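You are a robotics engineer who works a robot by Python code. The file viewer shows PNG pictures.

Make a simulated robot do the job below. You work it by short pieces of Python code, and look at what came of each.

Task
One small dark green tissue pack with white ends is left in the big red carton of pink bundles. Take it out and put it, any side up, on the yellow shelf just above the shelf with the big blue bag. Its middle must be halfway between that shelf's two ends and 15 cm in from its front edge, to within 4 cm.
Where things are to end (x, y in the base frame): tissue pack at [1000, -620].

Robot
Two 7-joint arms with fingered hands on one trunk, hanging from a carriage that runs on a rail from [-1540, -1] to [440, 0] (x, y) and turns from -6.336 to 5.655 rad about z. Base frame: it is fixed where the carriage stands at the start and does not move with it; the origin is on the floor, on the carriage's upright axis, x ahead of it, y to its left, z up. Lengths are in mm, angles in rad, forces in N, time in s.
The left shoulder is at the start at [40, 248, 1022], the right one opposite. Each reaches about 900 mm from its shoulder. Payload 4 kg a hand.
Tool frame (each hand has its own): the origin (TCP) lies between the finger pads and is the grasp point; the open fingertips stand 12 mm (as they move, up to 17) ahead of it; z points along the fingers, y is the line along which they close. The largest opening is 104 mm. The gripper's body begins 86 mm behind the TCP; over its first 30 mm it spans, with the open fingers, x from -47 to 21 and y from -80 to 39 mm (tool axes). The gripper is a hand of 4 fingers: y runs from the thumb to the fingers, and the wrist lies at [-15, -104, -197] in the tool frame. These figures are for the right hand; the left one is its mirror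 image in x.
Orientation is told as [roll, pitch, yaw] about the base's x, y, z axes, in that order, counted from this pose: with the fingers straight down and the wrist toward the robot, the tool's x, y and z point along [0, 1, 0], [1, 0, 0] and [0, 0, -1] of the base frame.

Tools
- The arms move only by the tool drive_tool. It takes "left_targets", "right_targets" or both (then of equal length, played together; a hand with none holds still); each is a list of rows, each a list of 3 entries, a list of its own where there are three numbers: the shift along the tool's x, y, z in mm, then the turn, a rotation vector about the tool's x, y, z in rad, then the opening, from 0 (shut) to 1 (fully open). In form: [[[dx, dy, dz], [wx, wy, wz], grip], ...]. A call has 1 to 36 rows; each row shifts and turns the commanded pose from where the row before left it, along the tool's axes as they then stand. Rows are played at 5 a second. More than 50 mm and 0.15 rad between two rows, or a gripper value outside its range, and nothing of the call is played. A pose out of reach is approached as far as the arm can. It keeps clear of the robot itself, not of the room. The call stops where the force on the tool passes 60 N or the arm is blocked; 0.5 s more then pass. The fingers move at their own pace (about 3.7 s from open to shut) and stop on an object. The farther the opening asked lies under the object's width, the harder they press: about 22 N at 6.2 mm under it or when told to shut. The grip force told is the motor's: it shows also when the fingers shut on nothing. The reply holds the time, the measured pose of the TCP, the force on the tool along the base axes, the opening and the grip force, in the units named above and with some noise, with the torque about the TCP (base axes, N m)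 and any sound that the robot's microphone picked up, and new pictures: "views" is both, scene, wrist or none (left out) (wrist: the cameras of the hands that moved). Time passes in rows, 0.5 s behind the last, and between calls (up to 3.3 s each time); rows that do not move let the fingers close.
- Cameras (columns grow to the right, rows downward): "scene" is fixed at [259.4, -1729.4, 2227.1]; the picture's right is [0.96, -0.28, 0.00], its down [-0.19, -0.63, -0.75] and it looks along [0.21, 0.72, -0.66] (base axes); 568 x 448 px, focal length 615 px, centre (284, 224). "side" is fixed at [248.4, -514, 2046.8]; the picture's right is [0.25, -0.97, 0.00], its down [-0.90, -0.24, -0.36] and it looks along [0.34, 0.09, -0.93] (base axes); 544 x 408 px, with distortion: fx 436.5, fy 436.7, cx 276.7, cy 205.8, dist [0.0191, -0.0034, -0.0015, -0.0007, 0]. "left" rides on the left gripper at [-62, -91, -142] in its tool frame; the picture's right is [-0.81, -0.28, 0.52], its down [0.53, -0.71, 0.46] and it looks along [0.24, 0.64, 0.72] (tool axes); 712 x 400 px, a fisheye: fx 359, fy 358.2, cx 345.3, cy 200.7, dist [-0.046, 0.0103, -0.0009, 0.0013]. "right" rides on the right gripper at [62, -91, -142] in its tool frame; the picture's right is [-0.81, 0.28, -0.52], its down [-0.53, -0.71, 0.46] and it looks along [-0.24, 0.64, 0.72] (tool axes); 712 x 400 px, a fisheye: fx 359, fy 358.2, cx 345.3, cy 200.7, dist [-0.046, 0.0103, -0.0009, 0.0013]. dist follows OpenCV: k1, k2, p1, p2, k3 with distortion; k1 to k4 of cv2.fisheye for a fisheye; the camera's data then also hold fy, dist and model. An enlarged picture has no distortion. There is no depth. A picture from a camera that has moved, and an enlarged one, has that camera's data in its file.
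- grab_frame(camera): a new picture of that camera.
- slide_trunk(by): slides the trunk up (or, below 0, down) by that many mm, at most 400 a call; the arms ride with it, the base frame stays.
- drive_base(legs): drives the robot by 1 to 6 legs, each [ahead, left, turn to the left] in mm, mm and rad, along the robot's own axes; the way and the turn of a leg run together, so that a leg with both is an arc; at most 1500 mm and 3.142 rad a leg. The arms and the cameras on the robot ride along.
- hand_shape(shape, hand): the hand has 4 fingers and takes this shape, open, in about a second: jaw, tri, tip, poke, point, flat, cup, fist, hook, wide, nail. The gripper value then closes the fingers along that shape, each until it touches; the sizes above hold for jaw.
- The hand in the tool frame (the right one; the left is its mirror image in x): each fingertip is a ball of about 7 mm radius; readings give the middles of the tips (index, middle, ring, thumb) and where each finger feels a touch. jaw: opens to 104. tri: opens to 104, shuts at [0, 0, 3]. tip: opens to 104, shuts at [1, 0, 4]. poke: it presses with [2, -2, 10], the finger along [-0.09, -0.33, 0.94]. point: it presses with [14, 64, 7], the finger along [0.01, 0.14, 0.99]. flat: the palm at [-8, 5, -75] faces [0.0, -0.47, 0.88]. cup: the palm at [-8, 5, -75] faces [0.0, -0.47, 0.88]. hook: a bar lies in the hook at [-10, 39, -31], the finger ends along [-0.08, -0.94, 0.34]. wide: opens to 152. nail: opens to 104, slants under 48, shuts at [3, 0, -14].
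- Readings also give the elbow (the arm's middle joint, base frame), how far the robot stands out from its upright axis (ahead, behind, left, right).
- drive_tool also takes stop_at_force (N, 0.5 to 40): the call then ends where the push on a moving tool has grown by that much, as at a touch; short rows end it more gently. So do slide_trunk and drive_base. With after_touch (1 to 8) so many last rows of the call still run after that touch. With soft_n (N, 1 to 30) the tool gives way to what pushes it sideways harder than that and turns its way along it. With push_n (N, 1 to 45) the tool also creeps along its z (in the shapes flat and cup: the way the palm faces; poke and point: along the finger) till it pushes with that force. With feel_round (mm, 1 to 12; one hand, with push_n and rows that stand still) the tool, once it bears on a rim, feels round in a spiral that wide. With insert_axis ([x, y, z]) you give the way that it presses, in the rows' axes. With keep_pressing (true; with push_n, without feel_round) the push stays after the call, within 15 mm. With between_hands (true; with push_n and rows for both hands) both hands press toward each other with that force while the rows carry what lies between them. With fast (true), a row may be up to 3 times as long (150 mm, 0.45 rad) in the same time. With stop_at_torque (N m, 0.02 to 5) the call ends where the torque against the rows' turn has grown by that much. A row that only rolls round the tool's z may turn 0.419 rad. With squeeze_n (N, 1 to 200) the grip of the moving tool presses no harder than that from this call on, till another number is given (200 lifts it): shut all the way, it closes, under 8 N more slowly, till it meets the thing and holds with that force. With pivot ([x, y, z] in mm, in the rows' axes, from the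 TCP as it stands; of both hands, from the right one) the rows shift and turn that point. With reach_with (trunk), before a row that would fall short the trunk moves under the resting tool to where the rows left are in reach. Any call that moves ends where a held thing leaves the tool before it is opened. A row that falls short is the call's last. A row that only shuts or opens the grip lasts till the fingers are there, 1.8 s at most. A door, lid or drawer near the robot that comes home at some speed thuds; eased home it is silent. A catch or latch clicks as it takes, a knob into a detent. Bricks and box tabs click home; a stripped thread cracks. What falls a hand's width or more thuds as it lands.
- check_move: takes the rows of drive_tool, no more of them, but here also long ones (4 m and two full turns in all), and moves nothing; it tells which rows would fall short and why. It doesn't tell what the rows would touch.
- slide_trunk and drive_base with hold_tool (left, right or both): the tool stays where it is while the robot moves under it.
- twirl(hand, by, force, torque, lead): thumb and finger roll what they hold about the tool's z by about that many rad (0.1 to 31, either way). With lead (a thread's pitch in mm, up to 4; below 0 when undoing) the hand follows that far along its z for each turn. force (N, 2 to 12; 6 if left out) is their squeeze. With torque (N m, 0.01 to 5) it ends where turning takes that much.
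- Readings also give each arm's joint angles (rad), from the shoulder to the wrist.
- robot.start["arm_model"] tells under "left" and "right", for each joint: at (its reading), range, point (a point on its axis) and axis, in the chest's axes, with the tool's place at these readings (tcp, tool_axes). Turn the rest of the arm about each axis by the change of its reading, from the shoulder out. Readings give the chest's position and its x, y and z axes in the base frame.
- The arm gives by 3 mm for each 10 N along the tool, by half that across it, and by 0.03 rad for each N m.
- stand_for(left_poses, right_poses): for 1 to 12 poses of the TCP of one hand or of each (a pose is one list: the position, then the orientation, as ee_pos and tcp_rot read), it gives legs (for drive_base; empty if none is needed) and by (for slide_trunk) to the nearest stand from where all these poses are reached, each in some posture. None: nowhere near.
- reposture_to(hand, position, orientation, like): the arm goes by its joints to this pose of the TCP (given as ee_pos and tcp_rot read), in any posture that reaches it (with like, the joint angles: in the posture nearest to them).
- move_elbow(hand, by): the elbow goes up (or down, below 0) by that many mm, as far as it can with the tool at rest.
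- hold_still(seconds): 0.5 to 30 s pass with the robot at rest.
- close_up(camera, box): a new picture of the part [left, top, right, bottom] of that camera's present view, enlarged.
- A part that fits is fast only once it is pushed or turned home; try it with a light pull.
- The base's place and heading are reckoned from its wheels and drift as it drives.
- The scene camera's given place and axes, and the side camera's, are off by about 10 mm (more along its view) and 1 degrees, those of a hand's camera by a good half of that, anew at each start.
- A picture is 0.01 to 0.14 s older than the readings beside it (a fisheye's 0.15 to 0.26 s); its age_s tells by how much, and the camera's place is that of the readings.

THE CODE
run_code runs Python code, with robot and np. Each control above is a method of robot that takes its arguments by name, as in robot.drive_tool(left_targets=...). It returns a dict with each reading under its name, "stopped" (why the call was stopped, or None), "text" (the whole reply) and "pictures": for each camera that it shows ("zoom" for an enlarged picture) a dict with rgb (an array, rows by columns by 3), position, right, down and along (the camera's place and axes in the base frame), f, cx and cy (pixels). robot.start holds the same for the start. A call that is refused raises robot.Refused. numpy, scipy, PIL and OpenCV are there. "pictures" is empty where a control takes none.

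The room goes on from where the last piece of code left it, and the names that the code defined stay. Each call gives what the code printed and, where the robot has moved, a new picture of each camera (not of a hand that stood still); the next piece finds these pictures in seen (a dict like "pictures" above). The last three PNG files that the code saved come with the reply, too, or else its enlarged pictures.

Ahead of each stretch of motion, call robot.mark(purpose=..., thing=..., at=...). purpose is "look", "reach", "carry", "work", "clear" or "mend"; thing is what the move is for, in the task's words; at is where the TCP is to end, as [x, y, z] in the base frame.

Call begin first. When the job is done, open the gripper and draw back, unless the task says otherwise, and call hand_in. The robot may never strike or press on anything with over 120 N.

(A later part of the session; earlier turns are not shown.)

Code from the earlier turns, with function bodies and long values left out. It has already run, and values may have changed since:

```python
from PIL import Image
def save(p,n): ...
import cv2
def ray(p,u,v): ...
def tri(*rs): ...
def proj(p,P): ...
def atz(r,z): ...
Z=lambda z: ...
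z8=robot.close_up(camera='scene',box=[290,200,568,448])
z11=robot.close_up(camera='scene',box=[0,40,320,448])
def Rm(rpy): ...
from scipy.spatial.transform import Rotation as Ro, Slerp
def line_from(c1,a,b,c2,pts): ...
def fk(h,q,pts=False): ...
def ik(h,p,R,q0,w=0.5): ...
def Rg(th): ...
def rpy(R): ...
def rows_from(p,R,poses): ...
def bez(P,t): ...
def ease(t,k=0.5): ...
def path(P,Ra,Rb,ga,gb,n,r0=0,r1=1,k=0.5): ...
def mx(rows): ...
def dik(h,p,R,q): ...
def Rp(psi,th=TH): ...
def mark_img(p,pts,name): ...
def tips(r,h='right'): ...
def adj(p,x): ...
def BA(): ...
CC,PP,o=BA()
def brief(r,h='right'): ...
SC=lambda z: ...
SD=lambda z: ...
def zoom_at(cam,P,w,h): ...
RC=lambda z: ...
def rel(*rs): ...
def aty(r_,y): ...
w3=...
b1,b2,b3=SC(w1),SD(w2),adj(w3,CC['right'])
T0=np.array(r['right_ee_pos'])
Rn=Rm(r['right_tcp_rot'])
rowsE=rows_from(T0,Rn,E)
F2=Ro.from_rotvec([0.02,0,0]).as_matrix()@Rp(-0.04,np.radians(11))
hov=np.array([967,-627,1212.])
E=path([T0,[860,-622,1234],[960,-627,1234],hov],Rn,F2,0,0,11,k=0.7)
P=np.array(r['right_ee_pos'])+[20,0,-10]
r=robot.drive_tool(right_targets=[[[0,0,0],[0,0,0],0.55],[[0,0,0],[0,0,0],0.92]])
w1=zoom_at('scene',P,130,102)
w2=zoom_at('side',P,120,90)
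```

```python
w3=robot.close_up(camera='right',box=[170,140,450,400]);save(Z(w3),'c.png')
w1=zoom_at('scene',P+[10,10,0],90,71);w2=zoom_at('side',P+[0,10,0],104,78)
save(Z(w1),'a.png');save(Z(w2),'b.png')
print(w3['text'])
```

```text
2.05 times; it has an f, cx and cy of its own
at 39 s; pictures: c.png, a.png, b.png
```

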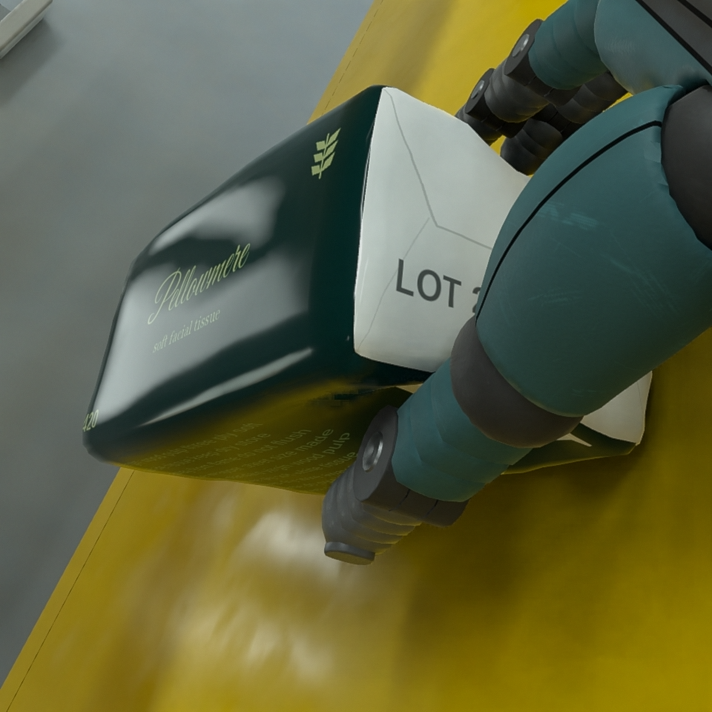

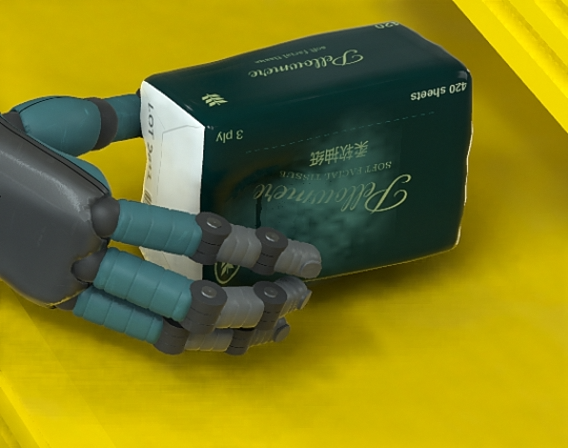

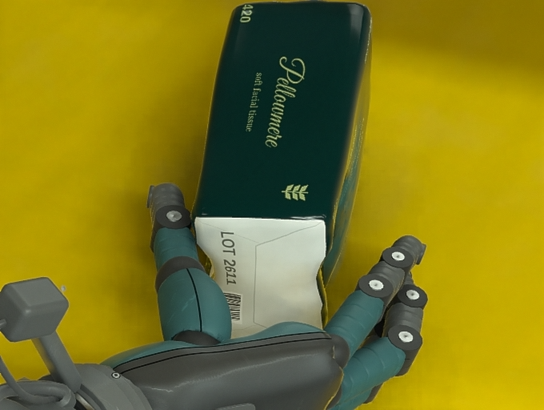

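```python
b1,b2,b3=SC(w1),SD(w2),RC(w3);T0=np.array(r['right_ee_pos'])
print('D',rel(ray(b1,204,127),ray(b2,325,221),ray(b3,384,88)))
print('C',rel(ray(b1,143,82),ray(b2,195,218),ray(b3,355,350)))
print('420',rel(ray(b1,385,26),ray(b2,246,14),ray(b3,91,420)))
print('far top finger',rel(ray(b1,468,72),ray(b2,364,6),ray(b3,135,262)))
print('wheat',rel(ray(b1,213,99),ray(b2,295,192),ray(b3,325,153)))
print('F',rel(ray(b1,166,131),ray(b2,255,245),ray(b3,436,225)))
print('B at shelf',atz(ray(b3,640,443),1150)-T0,atz(ray(b3,640,443),1155)-T0)
print('far bottom finger',[aty(ray(b1,456,246),T0[1]+y) for y in (-30,-20,-10,0)])
print('A near bottom finger',[aty(ray(b1,200,282),T0[1]+y) for y in (-40,-30,-20,-10)])
print([ (t-T0).round(0) for t in tips(r)])
print(r['text'])
```

```text
D (array([-30.1,  -5.5,  50.1]), [2.9, 1.1, 2.9])
C (array([-31.4,  46.5,  35.9]), [2.4, 0.2, 2.6])
420 (array([79.9, 44.5, 41.7]), [3.3, 0.6, 3.8])
far top finger (array([90.5, -4. , 51.1]), [2.9, 1.0, 2.2])
wheat (array([-19.6,   8.9,  51.5]), [3.0, 0.5, 3.1])
F (array([-34.1,  18.3,  31.1]), [3.1, 0.3, 2.9])
B at shelf [-33.2  28.  -37.6] [-37.1  30.7 -32.6]
far bottom finger [array([ 86.1, -30. , -17.5]), array([ 93.5, -20. , -27.3]), array([100.9, -10. , -37.2]), array([108.4,   0. , -47. ])]
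A near bottom finger [array([-39.8, -40. ,   1.2]), array([-33.5, -30. ,  -8.6]), array([-27.1, -20. , -18.3]), array([-20.8, -10. , -28.1])]
[array([  3., -55.,   4.]), array([ -0., -55., -12.]), array([ -7., -54., -28.]), array([ 5., 56.,  1.])]
time_s: 39.2
left_ee_pos: [650.5, -44.5, 992.1]
left_tcp_rot: [0.0, 0.0, 0.002]
left_contact_force: [-0.2, 0.4, -0.3]
left_mean force: [0.07, -0.17, 0.11]
left_torque: [0.0, -0.01, 0.03]
left_opening: 103.5
left_finger_force: 0.0
left_shape: jaw
left_fingertips: [[-6.1, 57.6, 2.7], [11.3, 58.6, 3.8], [28.1, 60.0, 0.4], [0.3, -58.8, 2.5]]
left_joint angles: [0.208, 0.159, -1.037, 1.932, -0.295, -1.571, 1.018]
left_elbow: [383.7, 271.2, 1108.5]
right_ee_pos: [967.8, -627.5, 1187.6]
right_tcp_rot: [1.383, 0.021, -1.612]
right_contact_force: [-0.1, 0.2, -0.5]
right_mean force: [-0.28, 0.56, 0.35]
right_torque: [0.0, 0.03, 0.03]
right_opening: 96.6
right_finger_force: 0.0
right_shape: jaw
right_fingertips: [[6.3, 54.4, 4.1], [-10.7, 54.9, 4.1], [-27.6, 55.1, 0.9], [-0.1, -56.0, 2.9]]
right_joint angles: [0.956, 1.133, -1.286, 1.272, -0.258, -0.813, -2.927]
right_elbow: [449.5, -529.6, 1334.8]
right joints allow a turn about the tool's z of: [1.047, -1.92]
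trunk travel left (down, up): [-544.0, 219.0]
robot x, y, heading: [267.1, 1.6, -0.001]
stands out: [719.0, 94.0, 346.0, 702.0]
chest position: [265.3, -0.4, 1422.1]
chest axes: [[1.0, 0.001, 0.0], [-0.001, 1.0, 0.0], [0.0, 0.0, 1.0]]
at 39 s; pictures: none, as the robot has not moved
```

```python
r=robot.hold_still(seconds=1.5);print(r['time_s'],r['right_mean force'])
w3=robot.close_up(camera='right',box=[170,140,450,400]);save(Z(w3),'c.png')
w1=zoom_at('scene',P+[10,10,0],90,71);w2=zoom_at('side',P+[0,10,0],104,78)
save(Z(w1),'a.png');save(Z(w2),'b.png')
```

```text
40.7 [-0.06, 0.07, 0.13]
at 41 s; pictures: scene, side, c.png, a.png, b.png
```

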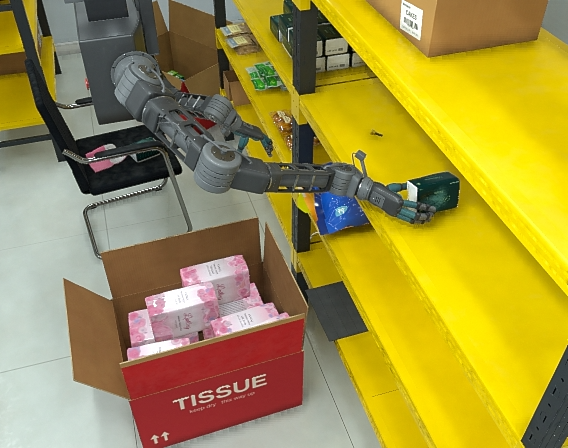

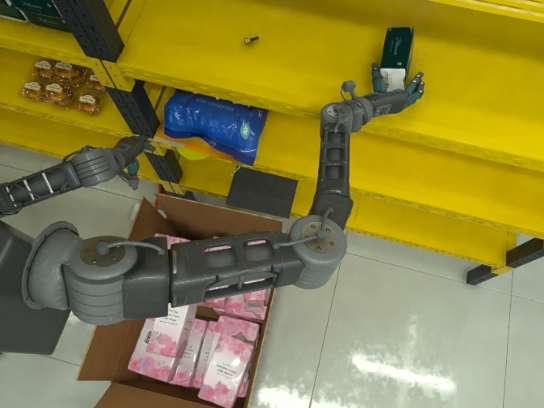

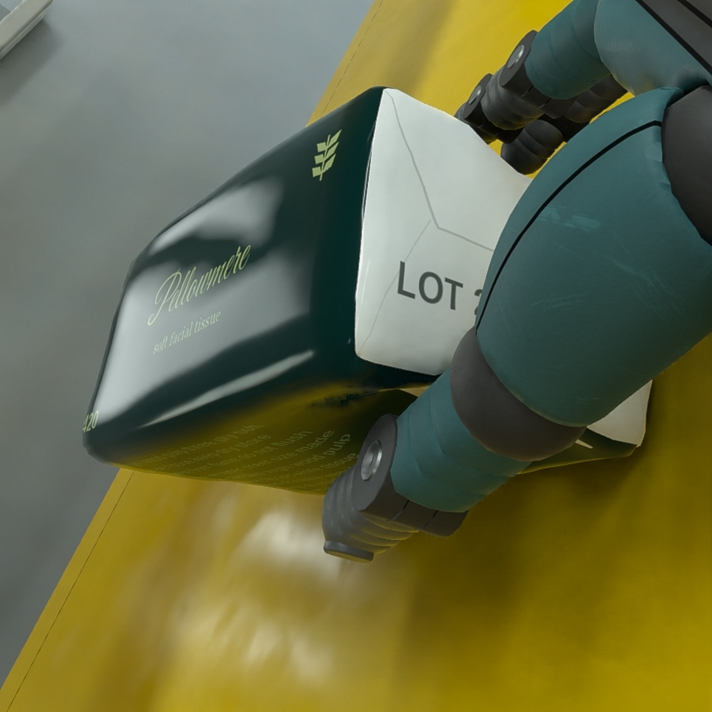

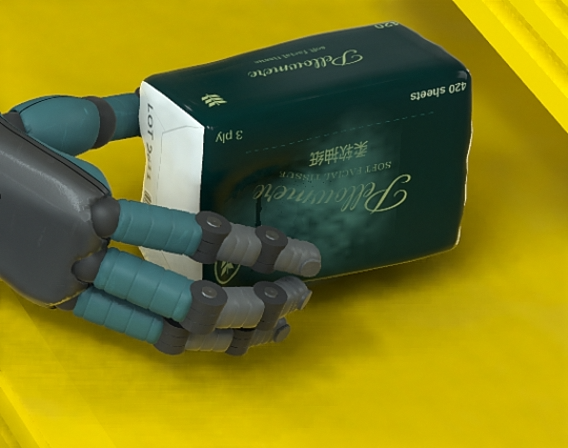

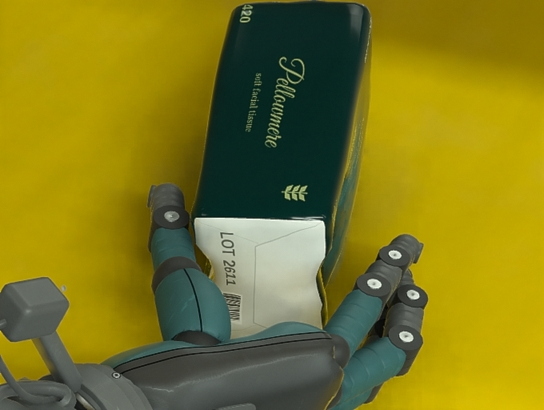

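```python
T1=np.array(r['right_ee_pos'])
W1=[(T1+np.array(d),F2,g) for d,g in [((-1,3,1),0.96),((-3,6,2),1.0),((-7,9,4),1.0)]]
r=robot.drive_tool(right_targets=rows_from(T1,F2,W1));brief(r)
w3=robot.close_up(camera='right',box=[170,120,450,400]);save(Z(w3),'c.png')
w1=zoom_at('scene',P+[10,10,0],90,71);w2=zoom_at('side',P+[0,10,0],104,78)
save(Z(w1),'a.png');save(Z(w2),'b.png')
```

```text
stopped None
time_s: 41.7
right_ee_pos: [960.7, -618.6, 1193.0]
right_tcp_rot: [1.383, 0.021, -1.612]
right_contact_force: [-0.8, -0.8, -0.3]
right_torque: [-0.03, -0.01, 0.03]
right_opening: 98.6
right_finger_force: 0.1
right_shape: jaw
right_fingertips: [[5.6, 58.9, 2.6], [-11.2, 59.0, 3.4], [-28.1, 60.0, 1.5], [-0.3, -59.6, 2.2]]
right_joint angles: [0.951, 1.161, -1.285, 1.339, -0.244, -0.853, -2.937]
right_elbow: [435.2, -534.5, 1337.4]
right joints allow a turn about the tool's z of: [1.222, -2.269]
trunk travel left (down, up): [-544.0, 219.0]
robot x, y, heading: [267.1, 1.6, -0.001]
stands out: [711.0, 94.0, 346.0, 694.0]
chest position: [265.3, -0.3, 1422.1]
chest axes: [[1.0, 0.001, 0.0], [-0.001, 1.0, 0.0001], [0.0, -0.0001, 1.0]]
at 42 s; pictures: scene, right, side, c.png, a.png, b.png
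```

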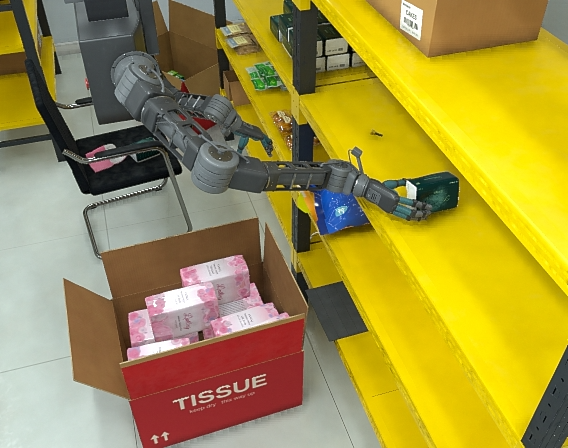

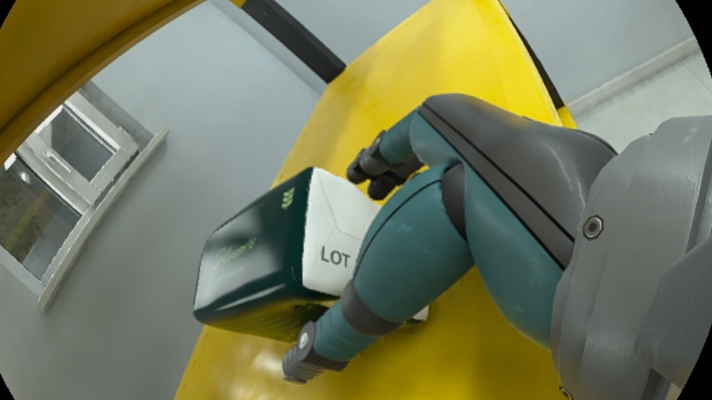

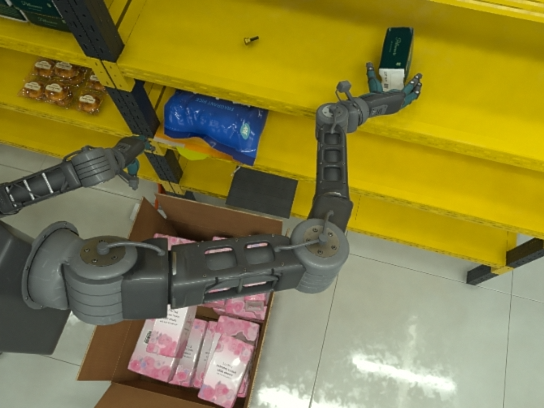

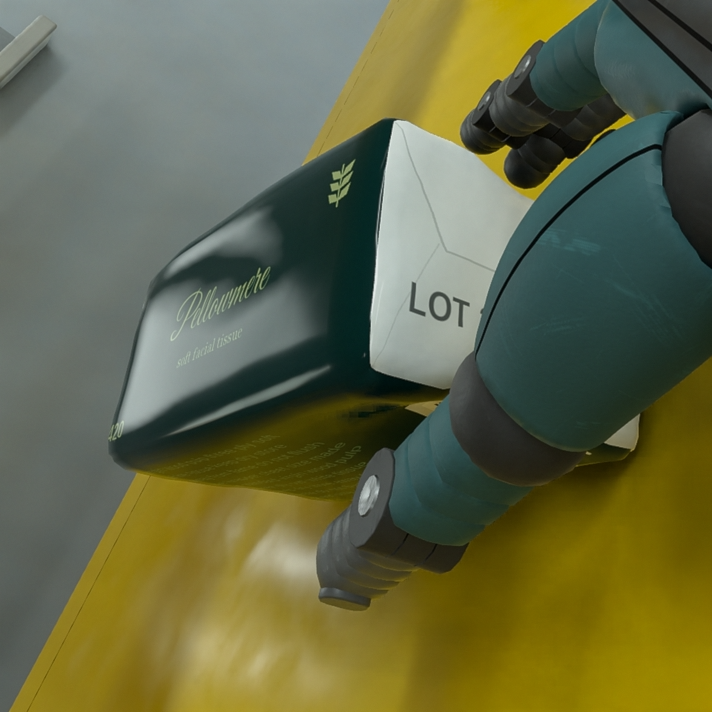

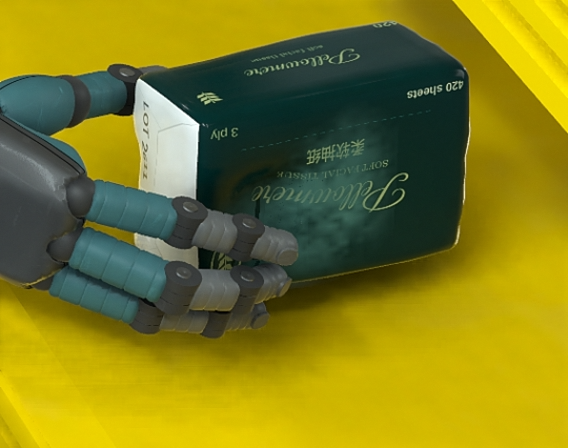

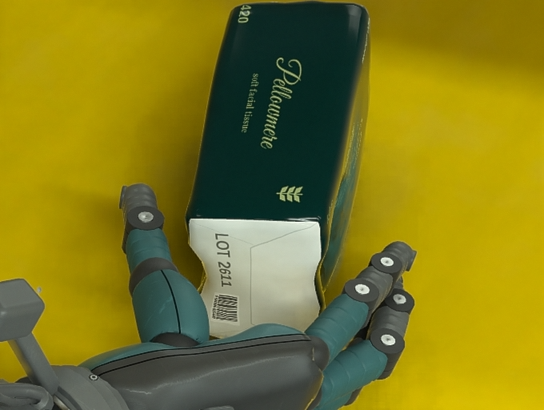

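```python
def shift(a,b,box):
    x0,y0,x1,y1=box
    m=cv2.matchTemplate(b,a[y0:y1,x0:x1],cv2.TM_CCOEFF_NORMED);_,v,_,l=cv2.minMaxLoc(m);return l[0]-x0,l[1]-y0,round(v,3)
ref=Z(w2)['rgb'].copy()
w2=zoom_at('side',P+[0,10,0],104,78);print(shift(ref,Z(w2)['rgb'],(240,50,310,210)))
r=robot.hold_still(seconds=3);print(r['time_s'],r['right_mean force'])
w2=zoom_at('side',P+[0,10,0],104,78);print(shift(ref,Z(w2)['rgb'],(240,50,310,210)))
save(Z(w2),'b.png')
```

```text
(0, 0, 0.999)
44.7 [0.03, 0.3, 0.11]
(0, 0, 0.951)
at 45 s; pictures: scene, side, b.png
```

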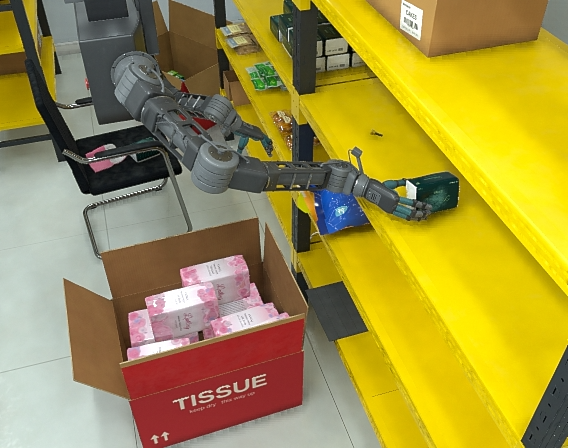

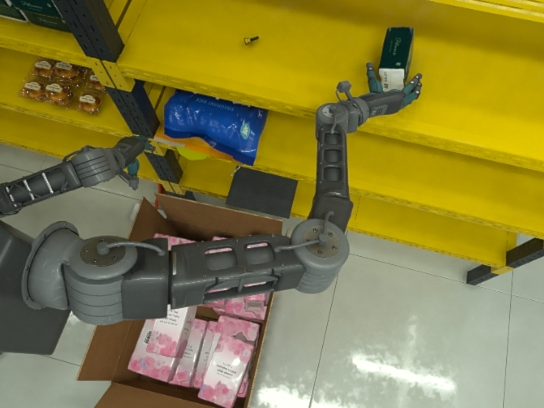

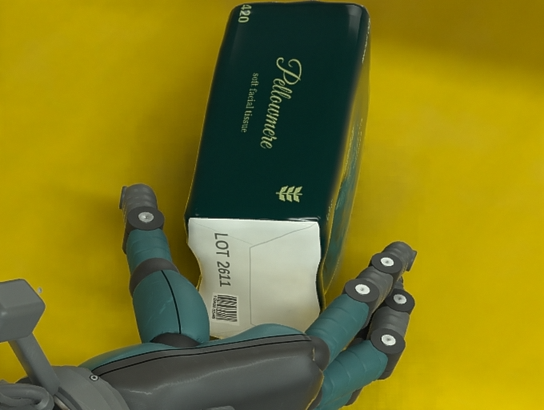

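```python
T1=np.array(r['right_ee_pos'])
W=path([T1,[860,-617,1215],[750,-620,1240]],F2,F2,1,1,10,k=0.8)
r=robot.drive_tool(right_targets=rows_from(T1,F2,W));brief(r)
w1=zoom_at('scene',P+[10,10,0],90,71);w2=zoom_at('side',P+[0,10,0],104,78)
print(shift(ref,Z(w2)['rgb'],(240,50,310,210)))
w3=zoom_at('right',[995,-615,1190],150,150)
save(Z(w1),'a.png');save(Z(w2),'b.png');save(Z(w3),'c.png')
```

```text
stopped None
time_s: 47.2
right_ee_pos: [748.8, -617.7, 1240.7]
right_tcp_rot: [1.382, 0.023, -1.611]
right_contact_force: [0.5, 0.4, -0.3]
right_torque: [-0.01, 0.02, 0.03]
right_opening: 98.6
right_finger_force: 0.2
right_shape: jaw
right_fingertips: [[5.6, 58.9, 2.6], [-11.2, 59.0, 3.4], [-28.1, 60.0, 1.5], [-0.3, -59.6, 2.2]]
right_joint angles: [0.757, 1.827, -1.356, 2.093, -0.314, -1.025, -2.639]
right_elbow: [270.6, -572.5, 1464.1]
right joints allow a turn about the tool's z of: [1.396, -1.222]
trunk travel left (down, up): [-544.0, 219.0]
robot x, y, heading: [267.1, 1.6, -0.001]
stands out: [499.0, 94.0, 346.0, 692.0]
chest position: [265.3, -0.4, 1422.1]
chest axes: [[1.0, 0.001, 0.0], [-0.001, 1.0, 0.0], [0.0, 0.0, 1.0]]
(0, 0, 0.949)
at 47 s; pictures: scene, right, side, a.png, b.png, c.png
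```

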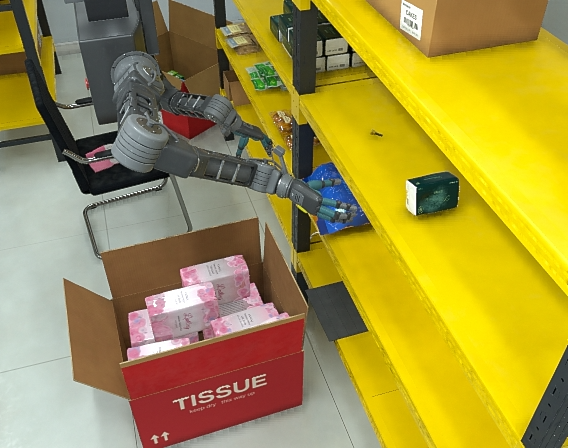

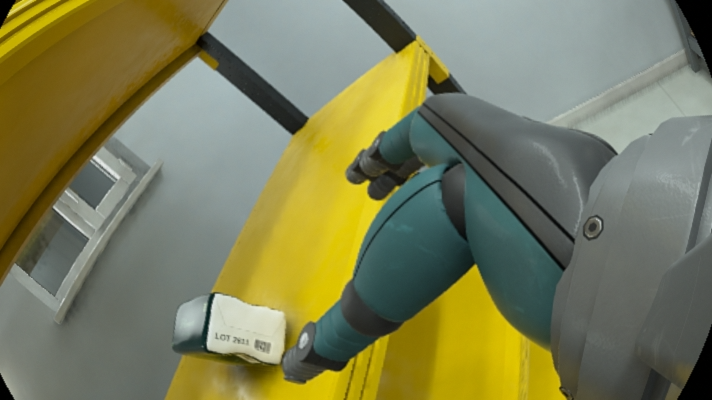

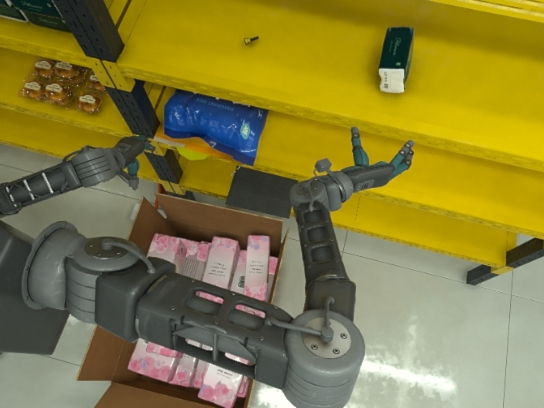

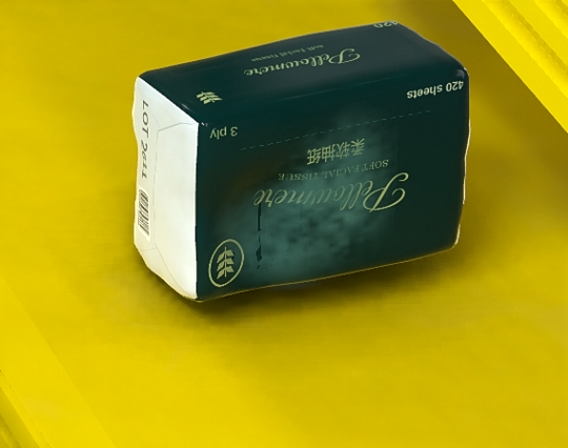

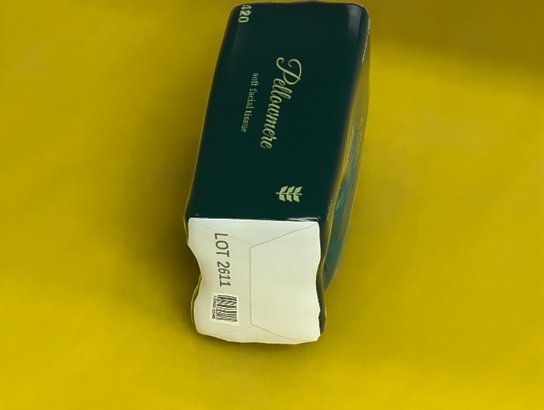

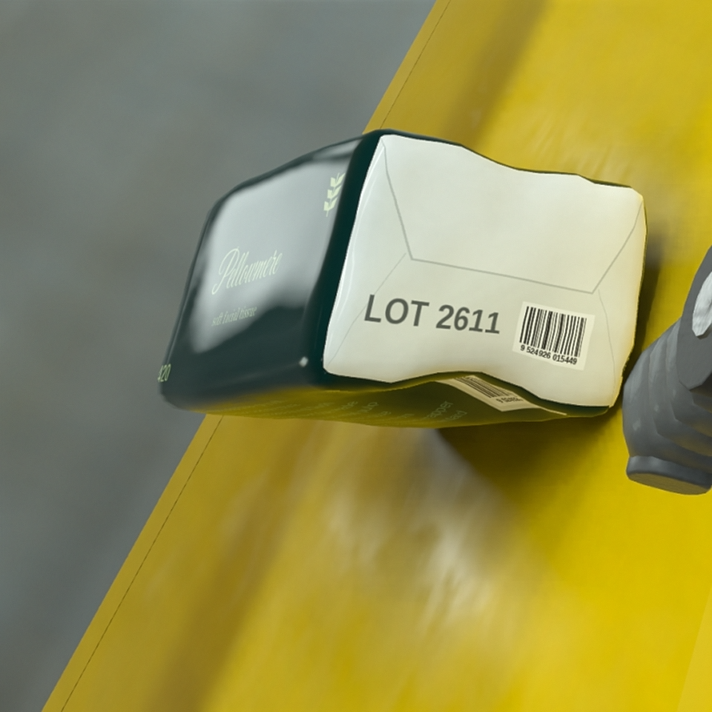

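```python
b1,b2,b3=SC(w1),SD(w2),RC(w3)
Dn=tri(ray(b1,197,124),ray(b2,319,223),ray(b3,383,137));Cn=tri(ray(b1,137,79),ray(b2,189,219),ray(b3,325,370))
An=tri(ray(b1,196,298),ray(b2,318,339),ray(b3,642,193));Bn=tri(ray(b1,135,245),ray(b2,198,333),ray(b3,613,405))
Ff=tri(ray(b1,466,70),ray(b2,362,7),ray(b3,212,210))
for x in (An,Bn,Cn,Dn,Ff):print(x)
print('middle',(An[0]+Bn[0]+Cn[0]+Dn[0])/4+(Ff[0]-Dn[0])/2)
now=robot.close_up(camera='scene',box=[0,40,320,448])
Image.fromarray(np.hstack([Z(z11)['rgb'],Z(now)['rgb']])).save('a.png')
```

```text
(array([ 935.7, -653. , 1162.5]), [3.2, 0.4, 3.4])
(array([ 934.9, -599.7, 1148.4]), [3.1, 0.2, 3.2])
(array([ 935.5, -578.8, 1223.1]), [2.6, 0.4, 2.9])
(array([ 935.5, -631.4, 1238.1]), [3.2, 0.5, 3.3])
(array([1057.6, -630.6, 1239.4]), [2.8, 1.4, 1.8])
middle [ 996.45  -615.325 1193.675]
at 47 s; pictures: a.png
```

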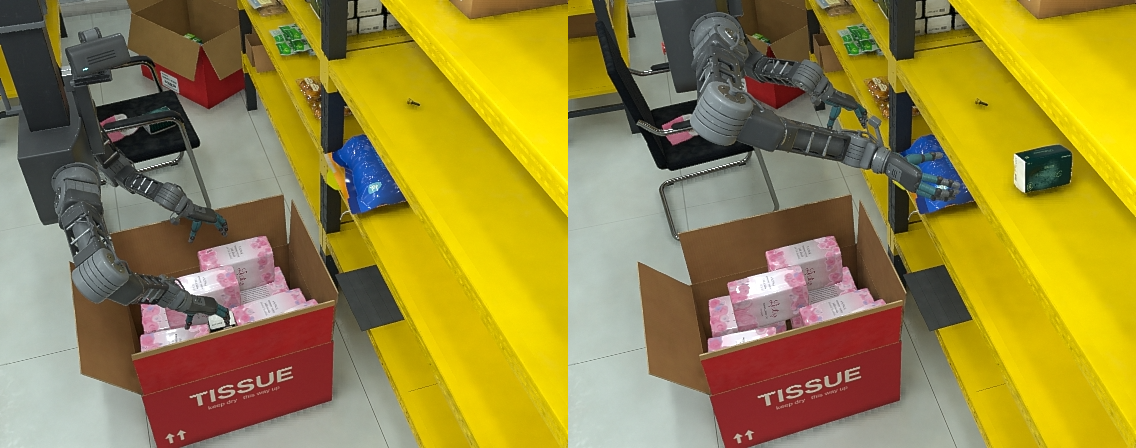

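Request:
hand_in()

```text
Handed in.
```

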